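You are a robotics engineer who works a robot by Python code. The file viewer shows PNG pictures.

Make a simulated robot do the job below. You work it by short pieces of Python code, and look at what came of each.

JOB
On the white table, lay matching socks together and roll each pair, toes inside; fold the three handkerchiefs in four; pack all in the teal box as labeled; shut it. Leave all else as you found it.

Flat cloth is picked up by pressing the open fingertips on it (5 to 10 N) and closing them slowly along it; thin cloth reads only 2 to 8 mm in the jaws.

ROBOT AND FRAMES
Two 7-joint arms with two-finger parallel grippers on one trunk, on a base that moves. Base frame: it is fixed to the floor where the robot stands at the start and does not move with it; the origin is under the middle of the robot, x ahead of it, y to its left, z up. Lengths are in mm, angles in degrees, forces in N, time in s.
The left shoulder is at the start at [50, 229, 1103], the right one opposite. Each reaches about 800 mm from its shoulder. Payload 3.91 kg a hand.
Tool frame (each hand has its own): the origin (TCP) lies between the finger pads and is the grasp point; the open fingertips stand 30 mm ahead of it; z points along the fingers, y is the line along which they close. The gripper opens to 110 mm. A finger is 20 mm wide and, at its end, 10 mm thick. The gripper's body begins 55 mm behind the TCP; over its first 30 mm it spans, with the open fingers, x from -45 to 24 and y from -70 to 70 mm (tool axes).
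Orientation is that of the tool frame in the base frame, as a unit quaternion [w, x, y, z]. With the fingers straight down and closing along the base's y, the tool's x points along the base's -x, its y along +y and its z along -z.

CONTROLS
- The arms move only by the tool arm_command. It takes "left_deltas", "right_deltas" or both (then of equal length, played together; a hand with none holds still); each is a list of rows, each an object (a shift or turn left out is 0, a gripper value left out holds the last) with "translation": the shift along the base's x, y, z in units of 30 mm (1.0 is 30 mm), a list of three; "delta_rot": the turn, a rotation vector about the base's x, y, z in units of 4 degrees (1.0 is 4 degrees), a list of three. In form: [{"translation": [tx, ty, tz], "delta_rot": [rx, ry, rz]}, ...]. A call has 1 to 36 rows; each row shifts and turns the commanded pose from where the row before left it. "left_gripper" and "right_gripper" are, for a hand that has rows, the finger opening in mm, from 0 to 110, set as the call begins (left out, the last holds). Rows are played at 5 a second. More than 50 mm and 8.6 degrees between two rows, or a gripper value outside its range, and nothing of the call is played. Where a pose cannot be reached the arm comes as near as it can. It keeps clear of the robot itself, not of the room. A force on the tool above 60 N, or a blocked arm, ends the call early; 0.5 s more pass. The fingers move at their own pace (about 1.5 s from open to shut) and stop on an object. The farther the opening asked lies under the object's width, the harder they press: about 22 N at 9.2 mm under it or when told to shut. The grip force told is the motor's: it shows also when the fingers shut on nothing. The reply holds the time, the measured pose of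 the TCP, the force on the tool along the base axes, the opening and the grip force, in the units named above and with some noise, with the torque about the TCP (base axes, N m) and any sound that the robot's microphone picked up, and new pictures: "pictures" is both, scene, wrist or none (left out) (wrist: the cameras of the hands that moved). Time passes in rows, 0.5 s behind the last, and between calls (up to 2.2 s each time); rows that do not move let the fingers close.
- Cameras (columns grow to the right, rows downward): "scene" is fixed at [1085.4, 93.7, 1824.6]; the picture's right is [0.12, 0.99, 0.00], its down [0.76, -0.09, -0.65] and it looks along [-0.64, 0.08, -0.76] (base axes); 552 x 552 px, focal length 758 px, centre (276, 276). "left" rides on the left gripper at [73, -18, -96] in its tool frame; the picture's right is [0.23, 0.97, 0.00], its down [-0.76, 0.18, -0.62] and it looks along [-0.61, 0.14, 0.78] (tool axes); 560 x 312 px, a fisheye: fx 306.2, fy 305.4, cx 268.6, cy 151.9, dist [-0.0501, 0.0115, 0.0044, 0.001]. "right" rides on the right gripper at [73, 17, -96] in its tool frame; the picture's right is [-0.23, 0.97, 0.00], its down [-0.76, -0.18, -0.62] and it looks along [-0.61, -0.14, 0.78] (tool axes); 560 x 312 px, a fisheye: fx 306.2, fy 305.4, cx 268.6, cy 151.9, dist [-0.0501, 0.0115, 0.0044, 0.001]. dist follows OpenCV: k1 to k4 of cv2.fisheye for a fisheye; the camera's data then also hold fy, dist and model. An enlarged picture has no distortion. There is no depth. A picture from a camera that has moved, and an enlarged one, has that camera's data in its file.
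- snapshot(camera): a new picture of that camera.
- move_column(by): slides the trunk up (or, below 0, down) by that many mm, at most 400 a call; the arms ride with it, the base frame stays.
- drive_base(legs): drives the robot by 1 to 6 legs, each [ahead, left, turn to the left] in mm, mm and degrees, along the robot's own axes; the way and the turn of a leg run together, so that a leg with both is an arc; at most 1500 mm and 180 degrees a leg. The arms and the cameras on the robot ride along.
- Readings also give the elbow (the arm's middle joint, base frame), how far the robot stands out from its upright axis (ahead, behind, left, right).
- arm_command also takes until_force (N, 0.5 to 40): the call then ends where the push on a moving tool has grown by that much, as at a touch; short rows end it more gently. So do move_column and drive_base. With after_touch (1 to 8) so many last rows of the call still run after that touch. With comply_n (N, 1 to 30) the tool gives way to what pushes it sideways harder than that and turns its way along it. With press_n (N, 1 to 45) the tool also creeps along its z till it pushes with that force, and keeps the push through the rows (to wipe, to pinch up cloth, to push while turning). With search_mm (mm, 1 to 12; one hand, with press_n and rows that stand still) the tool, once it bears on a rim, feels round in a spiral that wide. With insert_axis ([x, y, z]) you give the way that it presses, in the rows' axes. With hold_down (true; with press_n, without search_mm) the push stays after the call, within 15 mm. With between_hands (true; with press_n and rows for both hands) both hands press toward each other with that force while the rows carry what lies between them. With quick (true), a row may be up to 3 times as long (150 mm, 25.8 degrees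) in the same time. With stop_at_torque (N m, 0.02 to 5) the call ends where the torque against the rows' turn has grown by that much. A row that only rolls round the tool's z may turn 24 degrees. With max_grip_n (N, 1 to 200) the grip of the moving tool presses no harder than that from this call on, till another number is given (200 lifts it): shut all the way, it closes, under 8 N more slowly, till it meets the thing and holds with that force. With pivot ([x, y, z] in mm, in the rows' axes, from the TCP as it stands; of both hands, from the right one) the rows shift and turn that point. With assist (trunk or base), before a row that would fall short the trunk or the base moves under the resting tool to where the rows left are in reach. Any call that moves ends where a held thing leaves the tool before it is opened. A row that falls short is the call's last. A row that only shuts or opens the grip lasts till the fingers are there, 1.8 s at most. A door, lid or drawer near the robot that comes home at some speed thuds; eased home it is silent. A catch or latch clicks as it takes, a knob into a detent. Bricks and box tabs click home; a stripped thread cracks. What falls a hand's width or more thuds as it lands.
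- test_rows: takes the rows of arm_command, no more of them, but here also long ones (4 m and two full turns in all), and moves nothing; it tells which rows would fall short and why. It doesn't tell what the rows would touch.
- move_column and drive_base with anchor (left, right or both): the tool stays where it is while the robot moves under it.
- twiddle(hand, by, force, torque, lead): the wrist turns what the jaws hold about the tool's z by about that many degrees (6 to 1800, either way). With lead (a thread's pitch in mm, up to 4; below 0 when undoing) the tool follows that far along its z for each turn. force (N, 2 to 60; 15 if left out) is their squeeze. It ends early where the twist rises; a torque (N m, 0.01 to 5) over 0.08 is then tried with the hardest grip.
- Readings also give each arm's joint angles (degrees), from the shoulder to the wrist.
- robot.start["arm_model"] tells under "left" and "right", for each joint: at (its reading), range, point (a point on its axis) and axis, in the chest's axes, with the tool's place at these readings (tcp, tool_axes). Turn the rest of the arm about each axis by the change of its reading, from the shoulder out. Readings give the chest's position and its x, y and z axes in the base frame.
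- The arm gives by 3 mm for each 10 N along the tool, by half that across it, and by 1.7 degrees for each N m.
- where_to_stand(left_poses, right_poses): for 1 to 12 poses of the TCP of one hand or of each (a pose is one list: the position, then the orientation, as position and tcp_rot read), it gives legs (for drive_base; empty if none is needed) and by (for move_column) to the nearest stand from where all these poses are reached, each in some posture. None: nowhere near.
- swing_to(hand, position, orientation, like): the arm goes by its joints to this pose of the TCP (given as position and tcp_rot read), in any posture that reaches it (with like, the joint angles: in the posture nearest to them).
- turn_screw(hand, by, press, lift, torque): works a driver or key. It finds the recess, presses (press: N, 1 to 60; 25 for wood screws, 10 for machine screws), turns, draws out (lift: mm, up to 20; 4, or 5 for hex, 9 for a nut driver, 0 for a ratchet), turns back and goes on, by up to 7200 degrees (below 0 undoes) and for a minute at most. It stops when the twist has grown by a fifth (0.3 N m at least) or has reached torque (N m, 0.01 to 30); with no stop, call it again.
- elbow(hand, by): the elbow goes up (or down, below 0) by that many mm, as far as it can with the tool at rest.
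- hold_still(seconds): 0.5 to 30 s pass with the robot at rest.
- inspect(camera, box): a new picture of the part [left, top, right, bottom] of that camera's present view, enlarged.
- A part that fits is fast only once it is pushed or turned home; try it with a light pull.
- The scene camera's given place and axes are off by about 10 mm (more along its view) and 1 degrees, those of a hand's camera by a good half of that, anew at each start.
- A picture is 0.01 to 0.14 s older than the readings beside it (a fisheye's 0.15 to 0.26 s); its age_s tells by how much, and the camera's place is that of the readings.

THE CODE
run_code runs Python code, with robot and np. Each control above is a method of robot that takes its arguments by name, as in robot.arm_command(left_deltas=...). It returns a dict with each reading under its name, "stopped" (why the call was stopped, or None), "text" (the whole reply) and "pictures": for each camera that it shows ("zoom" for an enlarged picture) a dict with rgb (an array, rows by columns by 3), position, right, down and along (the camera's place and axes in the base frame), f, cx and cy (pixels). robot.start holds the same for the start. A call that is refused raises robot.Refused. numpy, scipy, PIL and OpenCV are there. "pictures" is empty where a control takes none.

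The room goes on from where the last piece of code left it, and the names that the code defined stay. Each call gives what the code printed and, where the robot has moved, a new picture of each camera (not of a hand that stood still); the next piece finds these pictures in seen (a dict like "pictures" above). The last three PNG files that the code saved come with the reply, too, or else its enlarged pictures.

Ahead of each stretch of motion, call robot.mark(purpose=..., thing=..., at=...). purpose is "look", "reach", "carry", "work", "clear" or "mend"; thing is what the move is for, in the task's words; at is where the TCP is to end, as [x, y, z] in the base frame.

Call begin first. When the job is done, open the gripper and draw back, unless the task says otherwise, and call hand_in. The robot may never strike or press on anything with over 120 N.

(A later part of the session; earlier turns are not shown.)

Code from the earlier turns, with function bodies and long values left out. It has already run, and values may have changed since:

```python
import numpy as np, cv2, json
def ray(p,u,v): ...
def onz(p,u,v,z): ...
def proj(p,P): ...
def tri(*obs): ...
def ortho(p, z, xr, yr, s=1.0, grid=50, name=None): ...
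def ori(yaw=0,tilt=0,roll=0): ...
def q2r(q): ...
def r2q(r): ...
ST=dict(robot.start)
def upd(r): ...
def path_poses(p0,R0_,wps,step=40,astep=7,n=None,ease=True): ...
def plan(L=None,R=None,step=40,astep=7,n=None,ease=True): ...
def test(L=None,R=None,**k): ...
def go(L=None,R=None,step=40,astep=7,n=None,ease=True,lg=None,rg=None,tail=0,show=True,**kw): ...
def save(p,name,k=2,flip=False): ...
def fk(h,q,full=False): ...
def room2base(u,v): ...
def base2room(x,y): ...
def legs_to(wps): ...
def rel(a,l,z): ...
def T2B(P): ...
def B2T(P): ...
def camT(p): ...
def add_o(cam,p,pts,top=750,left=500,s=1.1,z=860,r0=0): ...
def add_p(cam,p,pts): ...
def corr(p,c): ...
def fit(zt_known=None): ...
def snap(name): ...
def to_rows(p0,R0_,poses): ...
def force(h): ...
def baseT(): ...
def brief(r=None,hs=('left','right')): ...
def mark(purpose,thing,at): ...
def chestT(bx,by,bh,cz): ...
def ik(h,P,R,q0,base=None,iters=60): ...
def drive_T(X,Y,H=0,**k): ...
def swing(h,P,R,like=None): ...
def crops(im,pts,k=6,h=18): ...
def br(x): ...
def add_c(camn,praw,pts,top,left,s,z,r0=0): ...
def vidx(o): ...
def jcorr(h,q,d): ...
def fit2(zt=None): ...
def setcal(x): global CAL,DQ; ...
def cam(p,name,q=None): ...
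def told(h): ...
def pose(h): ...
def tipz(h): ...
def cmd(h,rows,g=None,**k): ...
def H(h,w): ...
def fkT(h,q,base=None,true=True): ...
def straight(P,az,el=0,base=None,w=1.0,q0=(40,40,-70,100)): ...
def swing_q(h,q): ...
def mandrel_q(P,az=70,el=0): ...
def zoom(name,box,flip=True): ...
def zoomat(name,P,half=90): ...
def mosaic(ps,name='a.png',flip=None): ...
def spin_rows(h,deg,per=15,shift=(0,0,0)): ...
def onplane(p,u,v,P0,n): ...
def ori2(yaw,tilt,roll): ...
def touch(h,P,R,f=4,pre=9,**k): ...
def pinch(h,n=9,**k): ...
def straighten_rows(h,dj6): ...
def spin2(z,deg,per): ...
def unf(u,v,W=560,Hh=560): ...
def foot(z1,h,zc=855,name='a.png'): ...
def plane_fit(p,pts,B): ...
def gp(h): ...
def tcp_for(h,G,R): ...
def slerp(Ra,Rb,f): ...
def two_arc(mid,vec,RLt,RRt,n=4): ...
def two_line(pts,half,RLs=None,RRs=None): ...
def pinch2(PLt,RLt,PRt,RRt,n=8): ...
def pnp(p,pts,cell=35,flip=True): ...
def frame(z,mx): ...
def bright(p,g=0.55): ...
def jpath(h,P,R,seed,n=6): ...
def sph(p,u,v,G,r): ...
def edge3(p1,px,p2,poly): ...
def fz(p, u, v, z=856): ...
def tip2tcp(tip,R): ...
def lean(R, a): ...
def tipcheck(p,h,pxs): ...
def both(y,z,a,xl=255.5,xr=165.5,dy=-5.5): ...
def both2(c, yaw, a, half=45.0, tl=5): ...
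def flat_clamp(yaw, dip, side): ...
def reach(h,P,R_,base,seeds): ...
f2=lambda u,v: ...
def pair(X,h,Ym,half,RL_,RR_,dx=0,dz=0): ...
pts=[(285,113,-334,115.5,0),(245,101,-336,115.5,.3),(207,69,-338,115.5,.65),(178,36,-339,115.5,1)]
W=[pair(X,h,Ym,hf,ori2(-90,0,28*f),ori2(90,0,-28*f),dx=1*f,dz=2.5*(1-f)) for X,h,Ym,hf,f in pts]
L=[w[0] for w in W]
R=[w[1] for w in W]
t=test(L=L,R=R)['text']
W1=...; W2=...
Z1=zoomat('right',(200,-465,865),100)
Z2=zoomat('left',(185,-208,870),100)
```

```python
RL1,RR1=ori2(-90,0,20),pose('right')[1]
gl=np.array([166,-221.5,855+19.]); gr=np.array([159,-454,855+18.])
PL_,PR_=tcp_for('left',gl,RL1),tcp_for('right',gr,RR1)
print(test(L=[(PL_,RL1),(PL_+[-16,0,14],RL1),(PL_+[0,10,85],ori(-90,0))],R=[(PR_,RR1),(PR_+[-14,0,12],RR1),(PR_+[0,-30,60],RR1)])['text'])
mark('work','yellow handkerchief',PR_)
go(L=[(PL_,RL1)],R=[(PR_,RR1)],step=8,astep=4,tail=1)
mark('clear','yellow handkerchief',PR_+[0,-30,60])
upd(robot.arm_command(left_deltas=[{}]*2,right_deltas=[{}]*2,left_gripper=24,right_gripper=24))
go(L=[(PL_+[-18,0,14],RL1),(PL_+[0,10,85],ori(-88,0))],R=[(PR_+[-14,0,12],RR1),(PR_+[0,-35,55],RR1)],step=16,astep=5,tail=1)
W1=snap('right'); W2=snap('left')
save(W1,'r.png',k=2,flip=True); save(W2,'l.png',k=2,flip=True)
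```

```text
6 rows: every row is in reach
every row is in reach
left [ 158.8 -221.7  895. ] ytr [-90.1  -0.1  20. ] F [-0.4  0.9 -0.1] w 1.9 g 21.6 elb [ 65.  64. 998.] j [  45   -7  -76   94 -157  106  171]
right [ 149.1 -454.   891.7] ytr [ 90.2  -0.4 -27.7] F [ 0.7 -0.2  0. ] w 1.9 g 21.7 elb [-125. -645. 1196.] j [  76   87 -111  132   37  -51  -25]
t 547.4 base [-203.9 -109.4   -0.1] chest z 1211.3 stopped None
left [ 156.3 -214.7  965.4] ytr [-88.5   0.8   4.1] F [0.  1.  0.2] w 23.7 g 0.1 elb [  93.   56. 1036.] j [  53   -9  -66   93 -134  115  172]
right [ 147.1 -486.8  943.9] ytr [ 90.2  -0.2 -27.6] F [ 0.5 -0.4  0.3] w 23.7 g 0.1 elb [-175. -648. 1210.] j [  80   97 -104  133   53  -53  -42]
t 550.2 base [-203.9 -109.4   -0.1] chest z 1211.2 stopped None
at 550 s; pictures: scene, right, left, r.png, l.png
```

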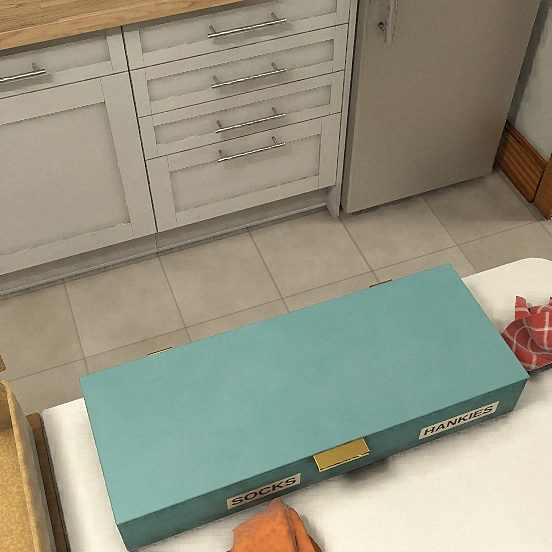

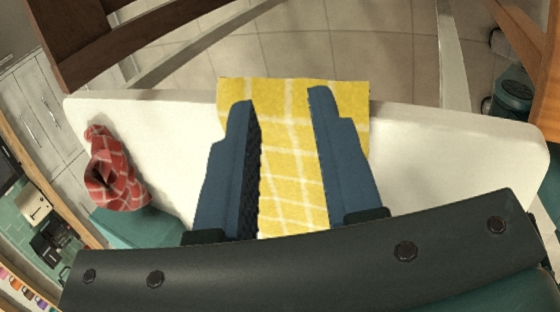

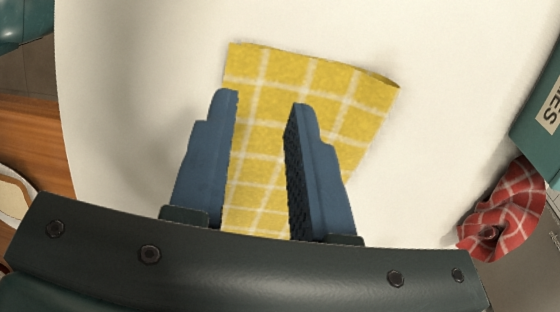

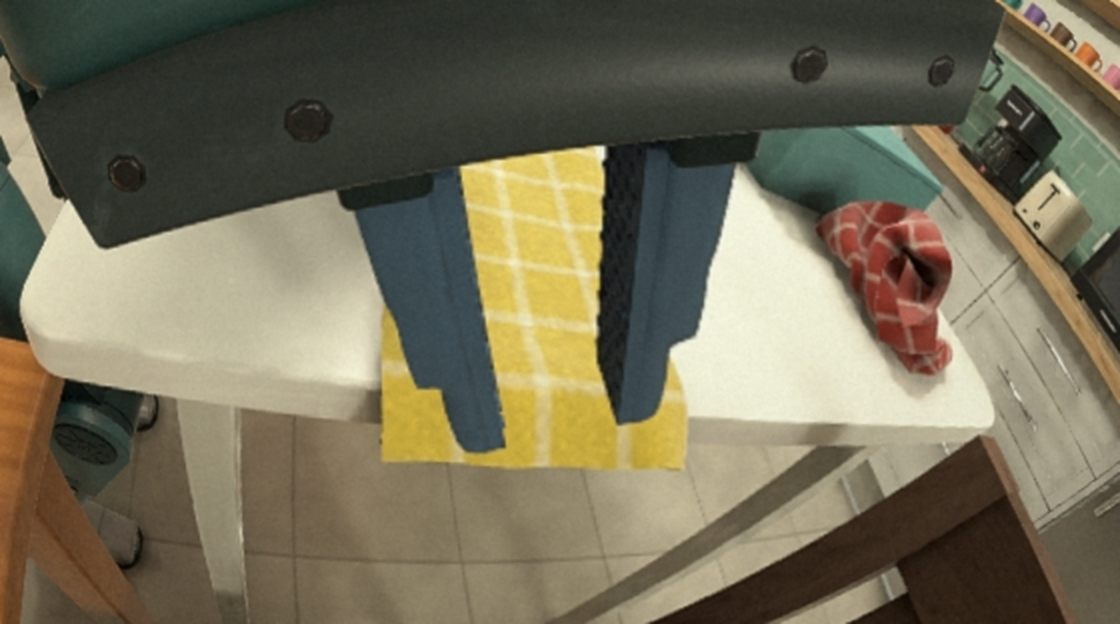

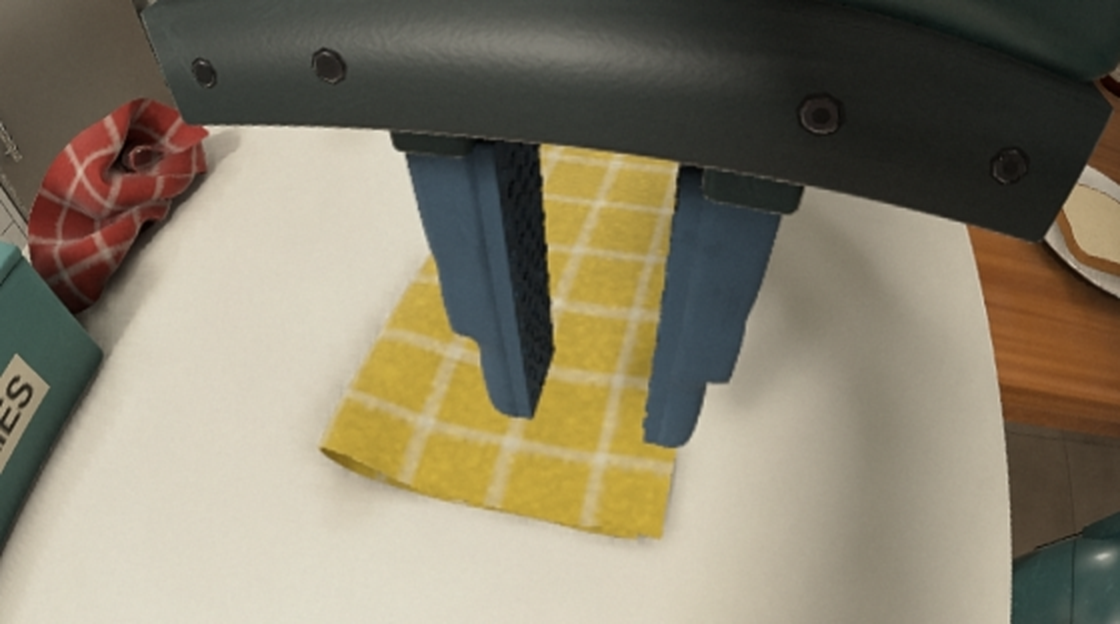

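```python
for px in [(383,460),(683,469),(540,468)]: print('R',px,[np.round(fz(W1,*px,z)) for z in (850,845,840,835)])
for px in [(380,392),(690,417),(850,423),(200,375)]: print('R edge',px,np.round(fz(W1,*px,855)))
for px in [(661,538),(322,448),(490,508),(675,460),(430,262)]: print('L',px,np.round(fz(W2,*px,858),1))
def endR(a): return lean(ori(0,0),a)
seq=[((207,-490,860),80),((207,-446,857),80),((207,-440,900),55),((207,-390,960),20),((207,-330,970),0),((207,-270,930),-18),((207,-232,872),-28)]
Wp=[((175,-530,930),slerp(pose('right')[1],endR(80),0.5))]+[(tip2tcp(p,endR(a)),endR(a)) for p,a in seq]
q=np.array(ST['right_joint angles'],float)
for a,Ra in Wp:
    q,e,el=ik('right',np.array(a,float),Ra,q); print(np.round(q),round(e,2),np.round(el))
print(test(R=Wp[:3])['text'])
```

```text
R (383, 460) [array([ 135., -467.,  850.]), array([ 136., -465.,  845.]), array([ 137., -462.,  840.]), array([ 138., -459.,  835.])]
R (683, 469) [array([ 258., -467.,  850.]), array([ 263., -465.,  845.]), array([ 268., -462.,  840.]), array([ 273., -459.,  835.])]
R (540, 468) [array([ 192., -467.,  850.]), array([ 195., -465.,  845.]), array([ 198., -462.,  840.]), array([ 201., -459.,  835.])]
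R edge (380, 392) [ 134. -444.  855.]
R edge (690, 417) [ 268. -444.  855.]
R edge (850, 423) [ 394. -444.  855.]
R edge (200, 375) [  71. -446.  855.]
L (661, 538) [ 138.5 -212.9  858. ]
L (322, 448) [ 277.2 -214.3  858. ]
L (490, 508) [ 199.9 -210.1  858. ]
L (675, 460) [ 139.7 -244.1  858. ]
L (430, 262) [ 273.9 -323.4  858. ]
[  81.   82. -102.   87.  126.  -73.  -58.] 0.01 [ -93. -643. 1197.]
[  46.   50.  -79.   26.  164. -108.  -42.] 0.32 [   2. -565. 1066.]
[ 43.  56. -76.  45. 164. -95. -39.] 0.23 [ -22. -583. 1074.]
[  77.   73. -108.   80.  153.  -68.  -23.] 0.03 [ -51. -630. 1180.]
[ 105.   71. -116.  109.  108.  -66.   31.] 0.01 [ -38. -626. 1234.]
[ 110.   51. -118.  115.   96.  -74.   60.] 0.29 [  44. -569. 1272.]
[ 105.   26. -121.  108.   92.  -81.   78.] 0.03 [ 125. -458. 1274.]
[  96.    9. -125.   95.   90.  -84.   84.] 0.0 [ 154. -373. 1233.]
24 rows: every row is in reach
every row is in reach
at 550 s; pictures: scene
```

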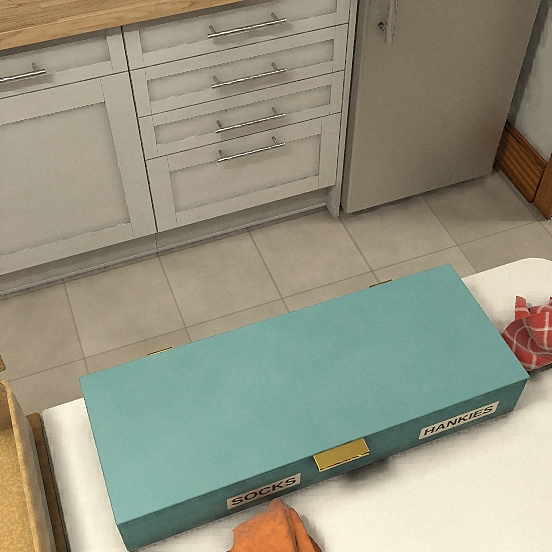

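```python
R=[((180,-515,925),slerp(pose('right')[1],endR(75),0.55)),(tip2tcp((203,-482,862),endR(75)),endR(75))]
L=[((170,-90,1030),ori(-85,10)),((180,70,1070),ori(-82,35))]
t=test(L=L,R=R+[(tip2tcp((203,-446,857),endR(75)),endR(75))])['text']; print(t)
for h,Wp in (('left',L),('right',R)):
    q=np.array(ST[h+'_joint angles'],float)
    for a,Ra in Wp:
        q,e,el=ik(h,np.array(a,float),Ra,q); print(h,np.round(q),round(e,2),np.round(el))
if 'every row' in t:
    mark('reach','yellow handkerchief',R[-1][0])
    go(L=L,R=R,rg=60,step=28,astep=7,tail=2)
    W1=snap('right'); save(W1,'r.png',k=2,flip=True)
```

```text
23 rows: left hand would fall short: row 2, 4, 6 (row 2: joint 6, 7 at its end (1 is at the shoulder); short by 11.0 mm and 1.0 degrees; another posture of the arm reaches the last pose; with assist the robot looks for a place from which the rows are in reach)
left hand would fall short: row 2, 4, 6 (row 2: joint 6, 7 at its end (1 is at the shoulder); short by 11.0 mm and 1.0 degrees; another posture of the arm reaches the last pose; with assist the robot looks for a place from which the rows are in reach)
left [  55.   15.  -51.  114. -114.  115.  172.] 12.84 [ 102.  182. 1047.]
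left [ 32.  38. -10. 124. -95. 107. 153.] 0.04 [  -5.  307. 1013.]
right [  80.   80. -103.   87.  128.  -71.  -53.] 0.01 [ -85. -641. 1194.]
right [ 47.  58. -83.  42. 164. -97. -40.] 0.05 [ -21. -592. 1092.]
at 550 s; pictures: scene
```

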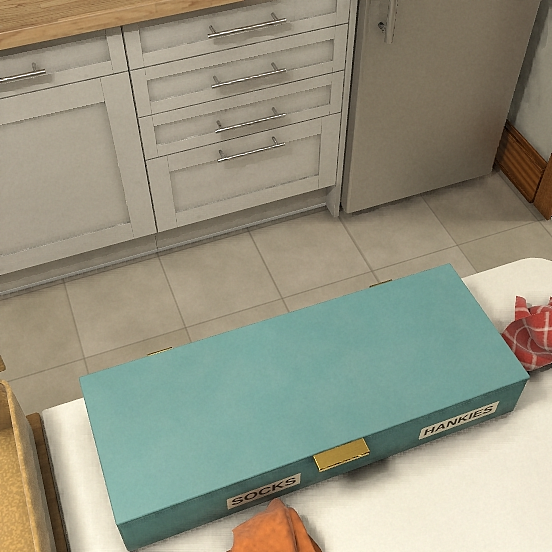

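```python
for L in ([((200,-120,1000),ori(-115,15)),((200,70,1070),ori(-100,35))],[((190,-130,990),ori(-110,25)),((180,70,1070),ori(-90,45))]):
    print(test(L=L,R=R)['text'])
    q=np.array(ST['left_joint angles'],float)
    for a,Ra in L:
        q,e,el=ik('left',np.array(a,float),Ra,q); print(np.round(q),round(e,2),np.round(el))
```

```text
22 rows: every row is in reach
every row is in reach
[  61.   15.  -60.  100. -106.  103.  140.] 0.01 [ 116.  183. 1071.]
[ 47.  48. -31. 111. -81.  99. 134.] 0.0 [  16.  343. 1077.]
22 rows: every row is in reach
every row is in reach
[  52.   16.  -54.  103. -107.   98.  142.] 0.0 [  93.  188. 1036.]
[ 32.  50. -17. 119. -79.  90. 140.] 0.03 [ -30.  354. 1050.]
at 550 s; pictures: scene
```

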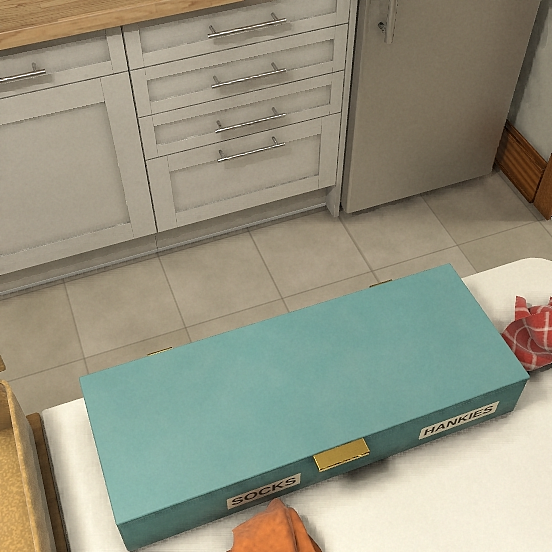

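```python
L=[((200,-120,1000),ori(-112,15)),((200,60,1070),ori(-95,38))]
mark('reach','yellow handkerchief',R[-1][0])
go(L=L,R=R,rg=60,step=28,astep=7,tail=2)
W1=snap('right'); save(W1,'r.png',k=2,flip=True)
Z2=zoomat('left',(203,-440,860),50); mosaic([Z2],'a.png',flip=[True])
```

```text
left [ 198.5   61.1 1072.1] ytr [-94.7  38.    0.7] F [ 0.4  0.4 -0.2] w 23.7 g 0.1 elb [   7.  356. 1090.] j [ 48  52 -35 114 -79  90 138]
right [ 202.4 -512.8  865.4] ytr [-0.6  0.5 75.2] F [ 2.4 -1.  -2.3] w 59.8 g 0.1 elb [ -20. -587. 1087.] j [ 46  57 -82  40 164 -98 -41]
t 555.3 base [-203.9 -109.4   -0.1] chest z 1212.3 stopped None
at 555 s; pictures: scene, right, left, r.png, a.png
```

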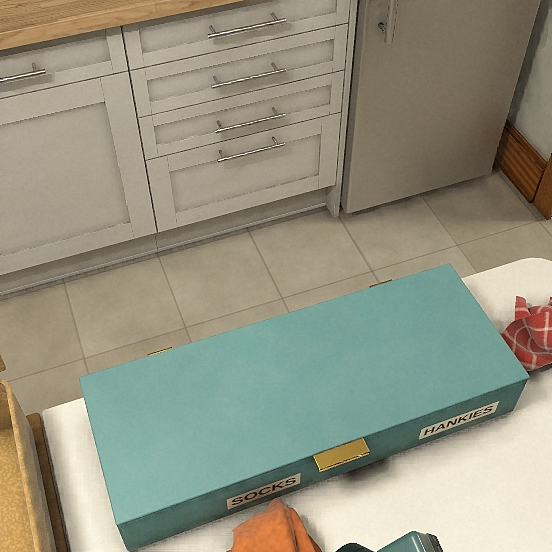

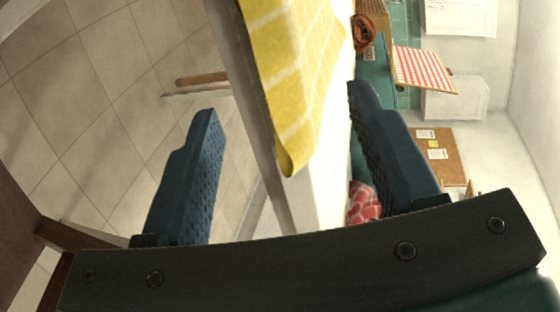

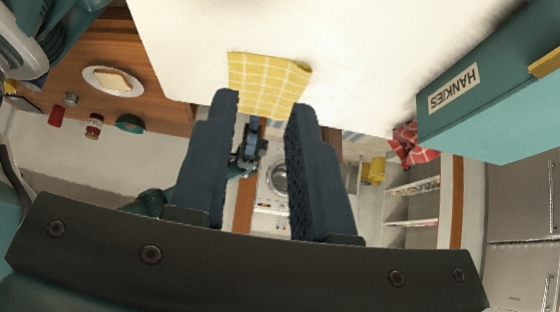

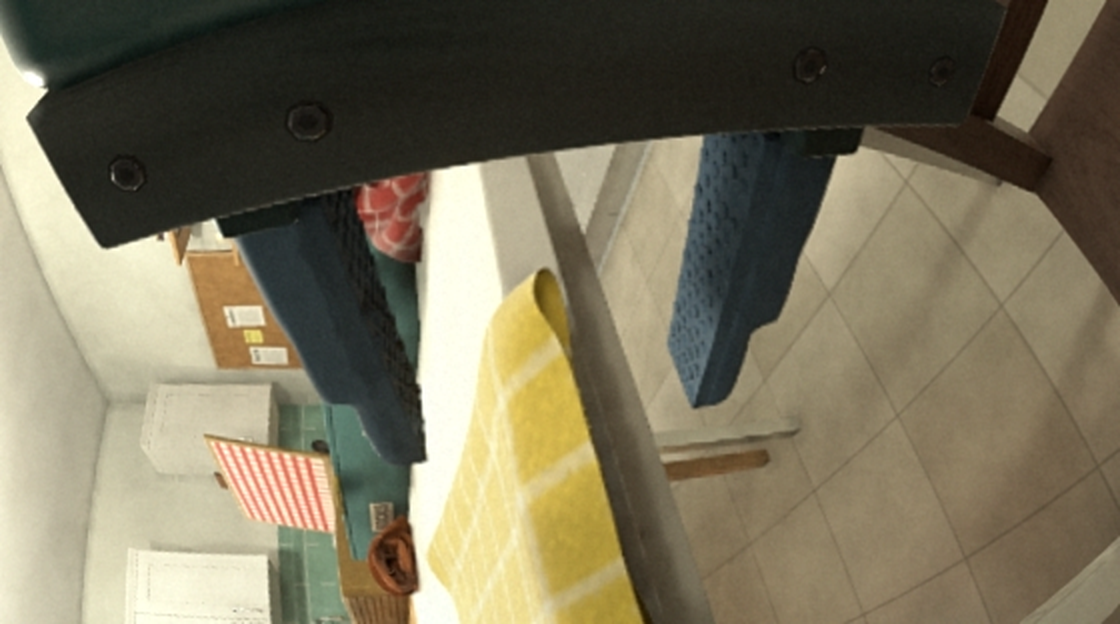

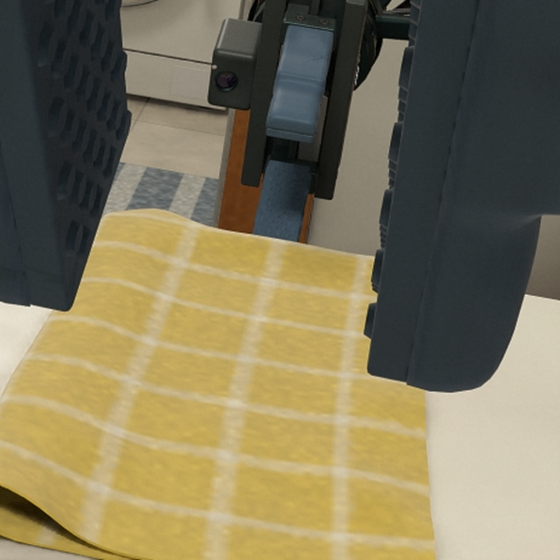

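```python
py=lambda px,y: np.round(onplane(W1,*f2(*px),np.array([0,y,0.]),np.array([0,1.,0])),1)
for px in [(480,165),(503,295),(527,158),(556,265),(710,622),(558,155)]: print('table',px,py(px,-444))
for px in [(575,375),(600,460),(640,622),(545,270)]: print('flap',px,py(px,-462),py(px,-456))
```

```text
table (480, 165) [ 361.3 -444.   851.3]
table (503, 295) [ 277.9 -444.   852.1]
table (527, 158) [ 370.1 -444.   827.3]
table (556, 265) [ 294.6 -444.   828.4]
table (710, 622) [ 150.8 -444.   813.8]
table (558, 155) [ 375.2 -444.   810.4]
flap (575, 375) [ 228.2 -462.   841. ] [ 232.6 -456.   838.3]
flap (600, 460) [ 199.2 -462.   840.7] [ 202.3 -456.   838. ]
flap (640, 622) [ 152.5 -462.   842.4] [ 153.5 -456.   839.8]
flap (545, 270) [ 272.8 -462.   841.3] [ 279.1 -456.   838.7]
at 555 s; pictures: none, as the robot has not moved
```

```python
Pc=tip2tcp((203,-446,856),endR(75))
mark('reach','yellow handkerchief',Pc)
go(R=[(Pc,endR(75))],step=10,tail=1,until_force=6)
W0=snap('right')
cmd('right',[{}]*5,g=0); brief(hs=('right',))
W1=snap('right'); save(W0,'l.png',k=2,flip=True)
Z1=zoomat('right',(200,-452,856),70); mosaic([Z1],'a.png',flip=[True])
```

```text
right [ 203.4 -474.8  864.4] ytr [-0.1 -0.2 74.8] F [ 2.7 -1.6 -2.5] w 59.8 g 0.1 elb [ -39. -592. 1080.] j [ 39  59 -69  52 156 -91 -34]
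t 557.2 base [-203.9 -109.4   -0.1] chest z 1211.5 stopped None
right [ 203.4 -475.1  864.4] ytr [-0.1 -0.2 74.8] F [ 2.5 -1.  -2.2] w 2.3 g 22.2 elb [ -39. -592. 1080.] j [ 40  59 -69  52 156 -91 -34]
t 559.2 base [-203.9 -109.4   -0.1] chest z 1211.5 stopped None
at 559 s; pictures: scene, right, l.png, a.png
```

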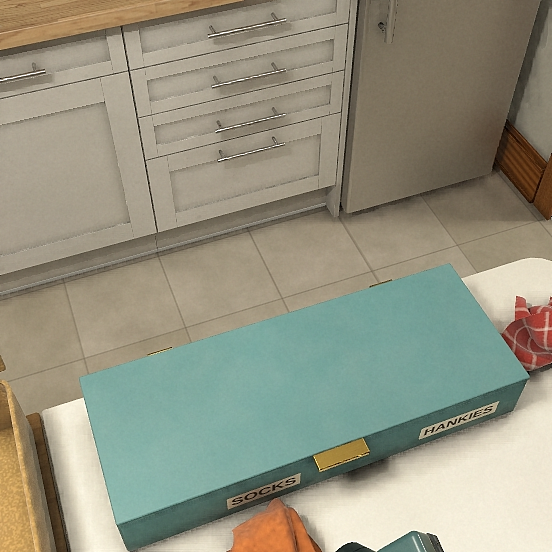

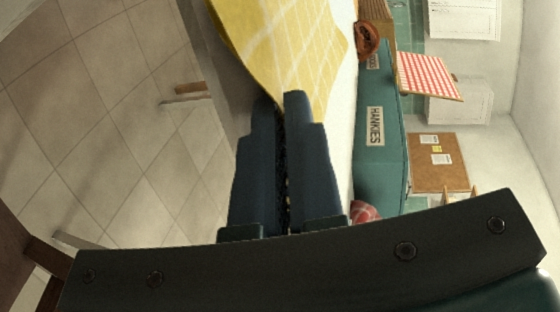

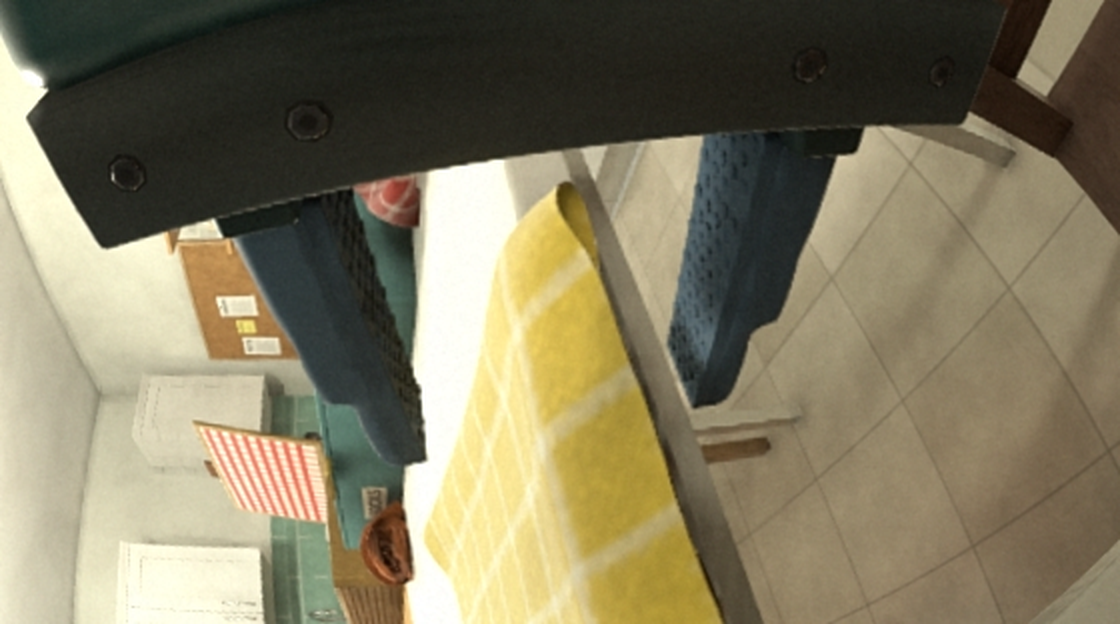

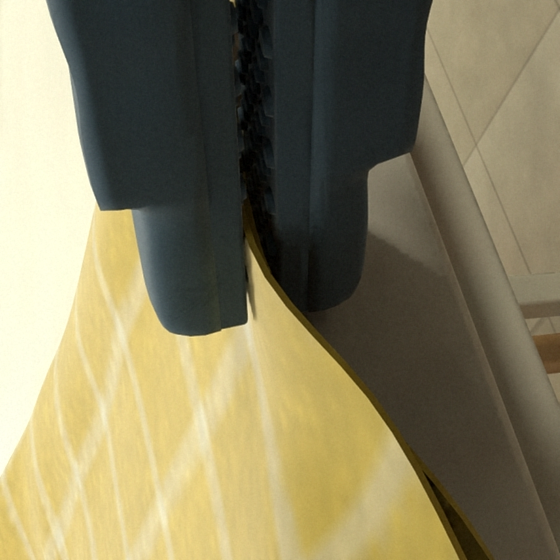

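```python
seq=[(-444,890,62),(-422,932,40),(-383,958,18),(-340,963,0),(-297,948,-14),(-266,918,-23),(-250,893,-27)]
R=[(tip2tcp((204,y,z),endR(a)),endR(a)) for y,z,a in seq]
t=test(R=R)['text']; print(t)
if 'every row' in t:
    mark('work','yellow handkerchief',R[-1][0])
    go(R=R,step=16,astep=6,tail=2)
    W1=snap('right'); save(W1,'r.png',k=2,flip=True)
    Z2=zoomat('left',(203,-250,870),60); mosaic([Z2],'a.png',flip=[True])
```

```text
18 rows: every row is in reach
every row is in reach
right [ 204.2 -230.2  921. ] ytr [ -0.8  -0.6 -24.6] F [-1.2 -0.1  0.2] w 2.3 g 22.3 elb [ 137. -433. 1169.] j [  83   22 -103  100   77 -102   81]
t 565.0 base [-203.9 -109.4   -0.1] chest z 1210.5 stopped None
at 565 s; pictures: scene, right, r.png, a.png
```

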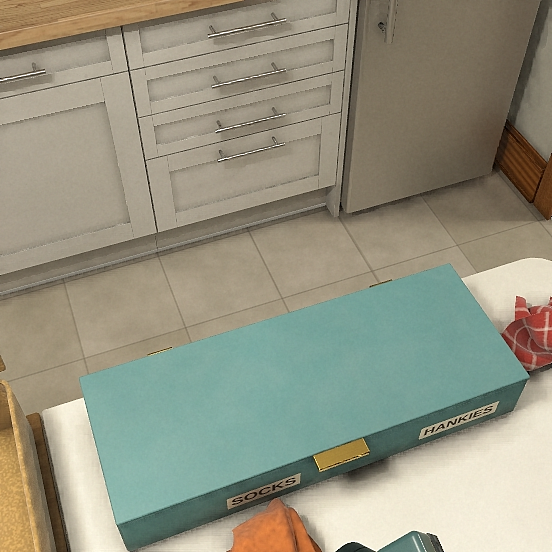

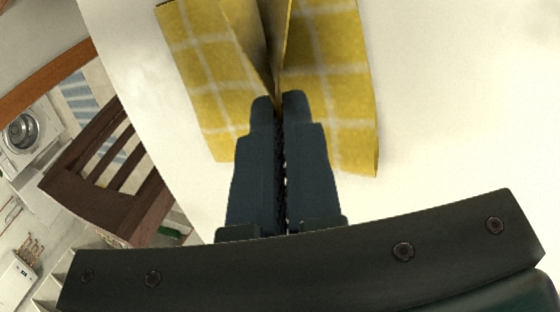

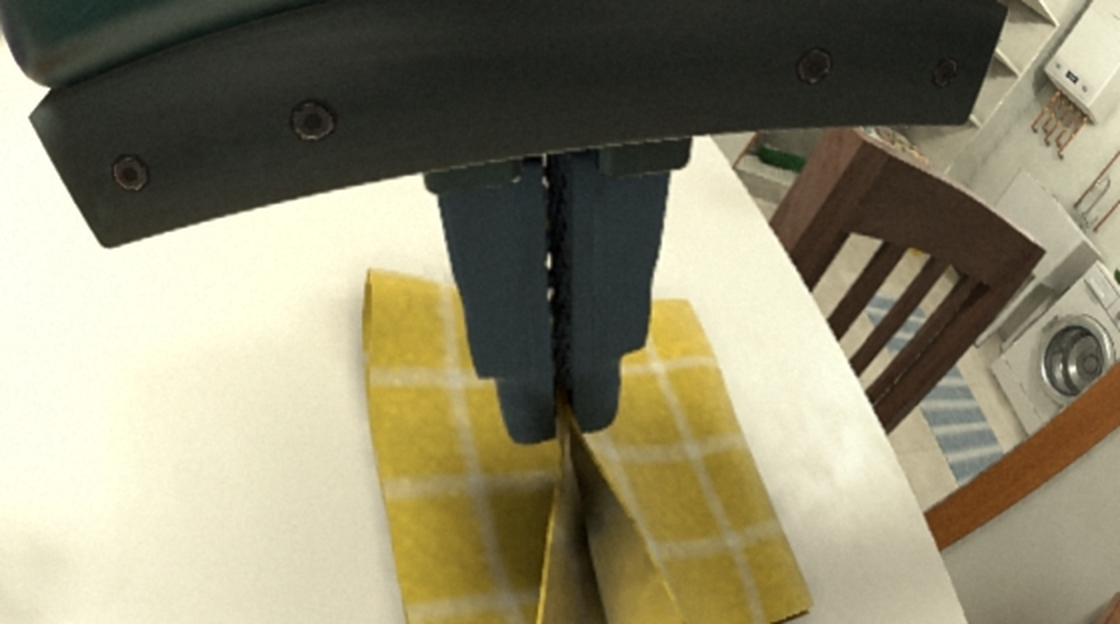

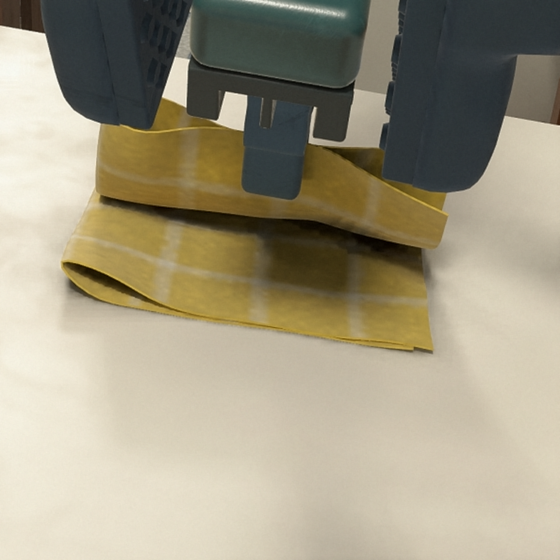

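```python
for px,z in [((370,270),862),((366,370),857),((385,490),856),((406,620),856),((690,300),860),((745,450),860),((808,612),859)]: print('R',px,np.round(fz(W1,*px,z),1))
for px,z in [((433,351),855),((413,349),857),((250,325),856),((63,263),863),((447,215),895),((435,247),875),((97,193),872)]: print('L',px,np.round(onz(Z2,*unf(*px),z),1))
P,R_=pose('right'); print(P+R_.apply([0,0,30]))
q=np.array(ST['right_joint angles'],float)
for y,z,a in [(-236,880,-35),(-230,873,-38)]:
    q,e,el=ik('right',tip2tcp((204,y,z),endR(a)),endR(a),q); print(np.round(q),round(e,2),np.round(el))
```

```text
R (370, 270) [ 274.3 -205.   862. ]
R (366, 370) [ 237.9 -203.7  857. ]
R (385, 490) [ 199.8 -206.8  856. ]
R (406, 620) [ 163.8 -207.6  856. ]
R (690, 300) [ 282.1 -339.9  860. ]
R (745, 450) [ 208.3 -334.5  860. ]
R (808, 612) [ 143.3 -335.7  859. ]
L (433, 351) [ 141.4 -229.9  855. ]
L (413, 349) [ 148.9 -225.6  857. ]
L (250, 325) [ 207.  -223.7  856. ]
L (63, 263) [ 277.7 -230.6  863. ]
L (447, 215) [ 142.2 -256.5  895. ]
L (435, 247) [ 143.  -269.2  875. ]
L (97, 193) [ 275.6 -270.9  872. ]
[ 203.8 -242.6  893.7]
[  82.   12. -108.   92.   76. -106.   83.] 0.05 [ 149. -387. 1162.]
[  81.    9. -110.   89.   77. -107.   83.] 0.0 [ 150. -369. 1157.]
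at 565 s; pictures: none, as the robot has not moved
```

```python
R=[(tip2tcp((204,y,z),endR(a)),endR(a)) for y,z,a in [(-235,882,-34),(-230,873,-38)]]
R2=[(tip2tcp((204,y,z),endR(a)),endR(a)) for y,z,a in [(-205,878,-38),(-195,900,-30),(-235,945,-5)]]
t=test(R=R+R2)['text']; print(t)
if 'every row' in t:
    mark('work','yellow handkerchief',R[-1][0])
    go(R=R,step=8,astep=5,tail=1)
    W0=snap('right'); save(W0,'l.png',k=2,flip=True)
    mark('clear','yellow handkerchief',R2[-1][0])
    cmd('right',[{}]*2,g=22)
    go(R=R2,step=15,astep=7,tail=1)
    W1=snap('right'); save(W1,'r.png',k=2,flip=True)
    Z2=zoomat('left',(203,-260,860),55); mosaic([Z2],'a.png',flip=[True])
```

```text
10 rows: every row is in reach
every row is in reach
right [ 203.5 -210.9  896.1] ytr [ -0.2  -0.4 -37.9] F [-1.6 -0.  -0.4] w 2.3 g 22.1 elb [ 152. -360. 1176.] j [  85    7 -115   89   82 -104   84]
t 566.7 base [-203.9 -109.4   -0.1] chest z 1210.2 stopped None
right [ 204.9 -232.6  977.4] ytr [ 0.2  1.  -5.4] F [-0.2 -0.   0.3] w 22.3 g 0.0 elb [ 111. -496. 1220.] j [  93   34 -102  111   87  -86   76]
t 570.7 base [-203.9 -109.4   -0.1] chest z 1210.5 stopped None
at 571 s; pictures: scene, right, l.png, r.png, a.png
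```

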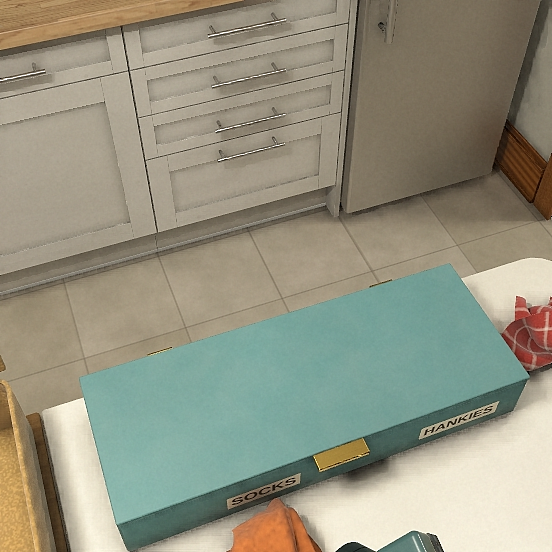

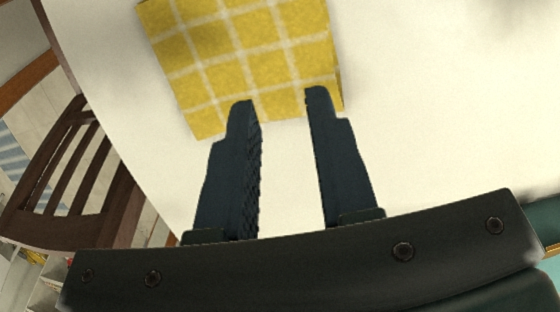

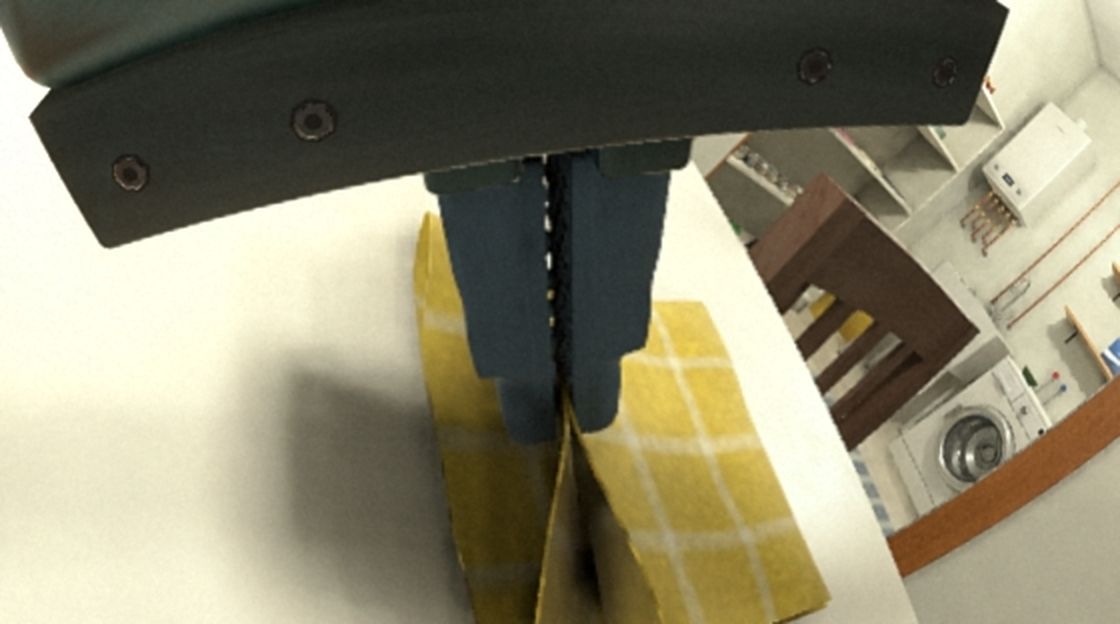

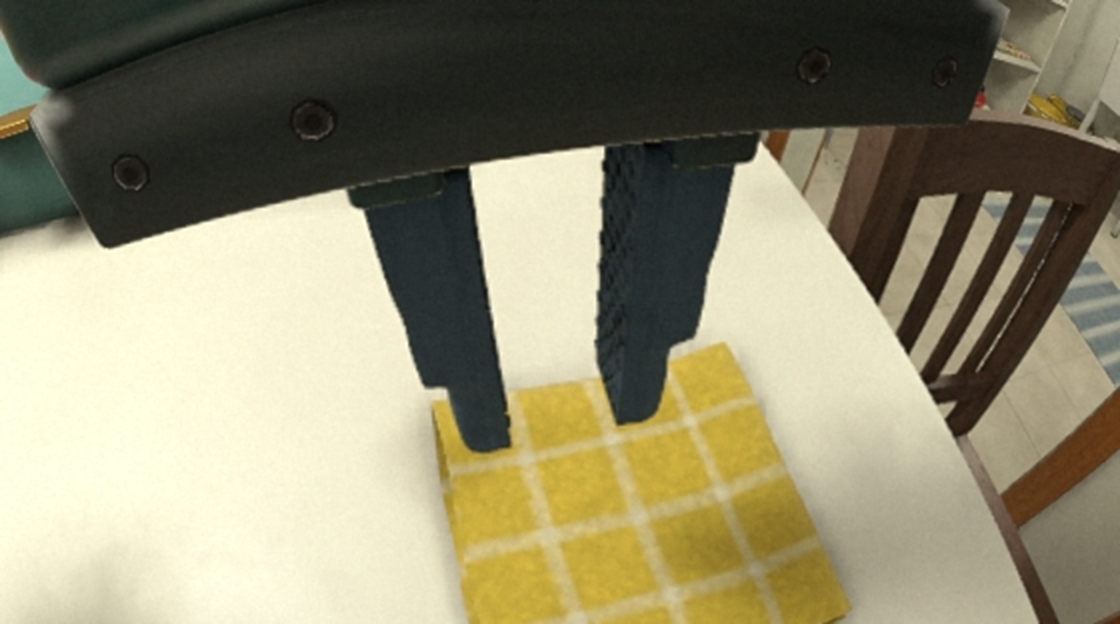

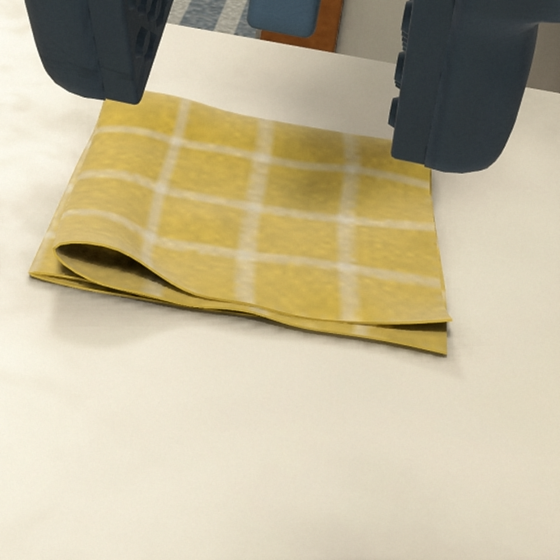

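```python
for px in [(433,402),(725,344),(850,610),(467,622)]: print('R',px,np.round(fz(W1,*px,860),1))
Rv=ori(0,0)
Pt=tip2tcp((207,-258,864),Rv)
mark('carry','yellow handkerchief',(80,-390,887))
go(R=[(Pt+[0,0,25],Rv),(Pt,Rv)],rg=50,step=18,show=False)
def slide(h,d,n,f=4,rot=0,**k):
    d=np.array(d,float); P0=pose(h)[0]
    dB=(np.array(T2B(P0+d))-np.array(T2B(P0)))/30/n
    rows=[{'translation':[float(dB[0]),float(dB[1]),0.0],'delta_rot':[0,0,float(rot/4/n)]} for _ in range(n)]
    upd(robot.arm_command(**{h+'_deltas':rows},press_n=f,**k)); brief(hs=(h,))
cmd('right',[{}]*2,press_n=4); brief(hs=('right',))
Z0=zoomat('left',(203,-260,860),55)
slide('right',(-18,-18,0),4)
W1=snap('right'); save(W1,'r.png',k=2,flip=True)
Z2=zoomat('left',(203,-260,860),55); mosaic([Z0,Z2],'a.png',flip=[True,True])
```

```text
R (433, 402) [ 269.9 -203.   860. ]
R (725, 344) [ 279.7 -337.4  860. ]
R (850, 610) [ 144.3 -342.5  860. ]
R (467, 622) [ 177.2 -203.3  860. ]
right [ 208.1 -259.1  890.8] ytr [ 0.1  0.  -0.3] F [-0.1 -0.3  0.3] w 50.4 g 0.0 elb [  92. -520. 1172.] j [  82   40 -105  108   78  -74   70]
t 573.2 base [-203.9 -109.4   -0.1] chest z 1210.6 stopped None
right [ 189.8 -276.5  884.8] ytr [ 0.1  0.1 -0.2] F [ 0.3 -0.4  0.6] w 50.4 g 0.0 elb [  78. -538. 1170.] j [  82   44 -106  112   76  -74   71]
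t 574.5 base [-203.9 -109.4   -0.1] chest z 1210.6 stopped None
at 575 s; pictures: scene, right, r.png, a.png
```

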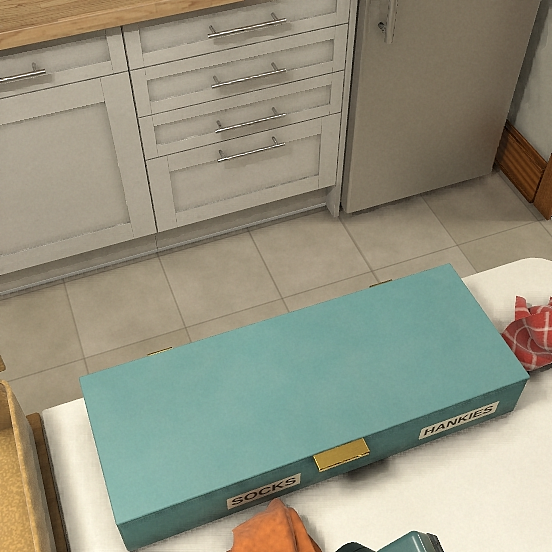

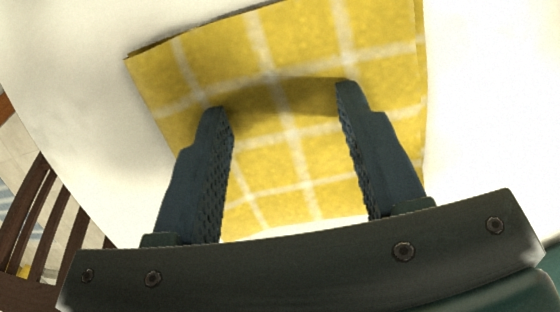

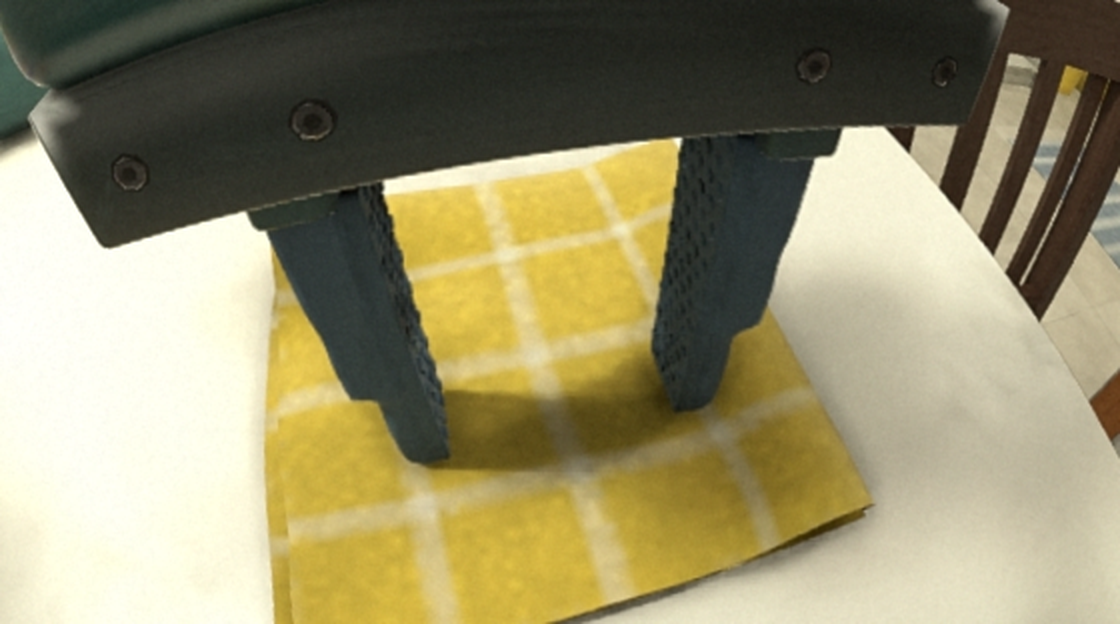

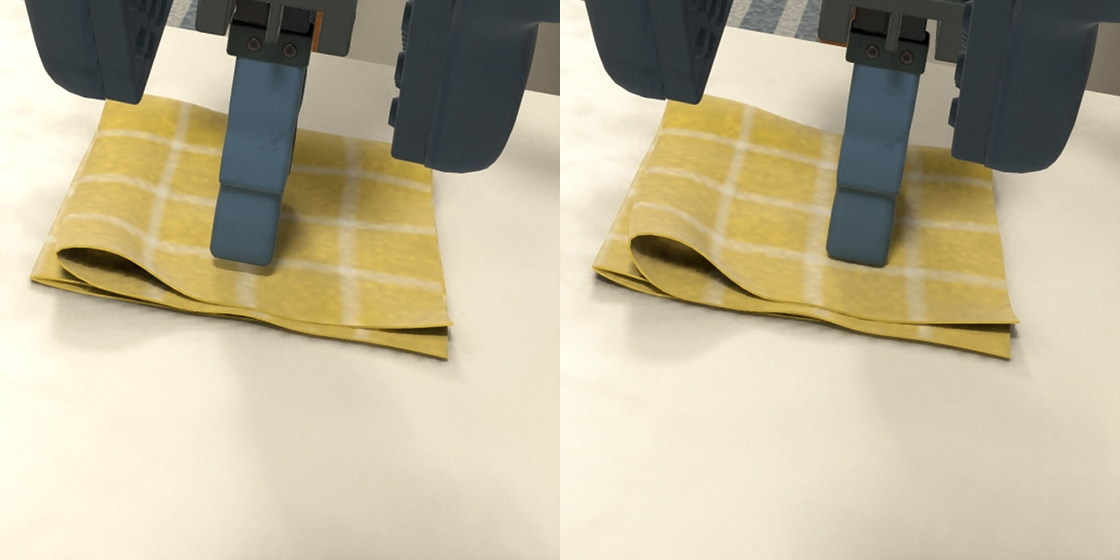

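```python
cmd('right',[{}]*5,press_n=5); brief(hs=('right',))
slide('right',(-21,-21,0),4,f=5)
W1=snap('right'); save(W1,'r.png',k=2,flip=True)
Z0=Z2; Z2=zoomat('left',(203,-260,860),55); mosaic([Z0,Z2],'a.png',flip=[True,True])
```

```text
right [ 190.2 -276.6  883.9] ytr [ 0.2  0.1 -0.2] F [0.2 0.3 5.1] w 50.4 g 0.2 elb [  78. -538. 1169.] j [  81   44 -106  112   76  -74   70]
t 575.7 base [-203.9 -109.4   -0.1] chest z 1210.6 stopped None
right [ 169.9 -297.2  883.9] ytr [ 0.2  0.1 -0.1] F [1.3 0.5 4.5] w 50.2 g 0.0 elb [  59. -559. 1171.] j [  81   49 -107  117   74  -73   71]
t 577.0 base [-203.9 -109.4   -0.1] chest z 1210.6 stopped None
at 577 s; pictures: scene, right, r.png, a.png
```

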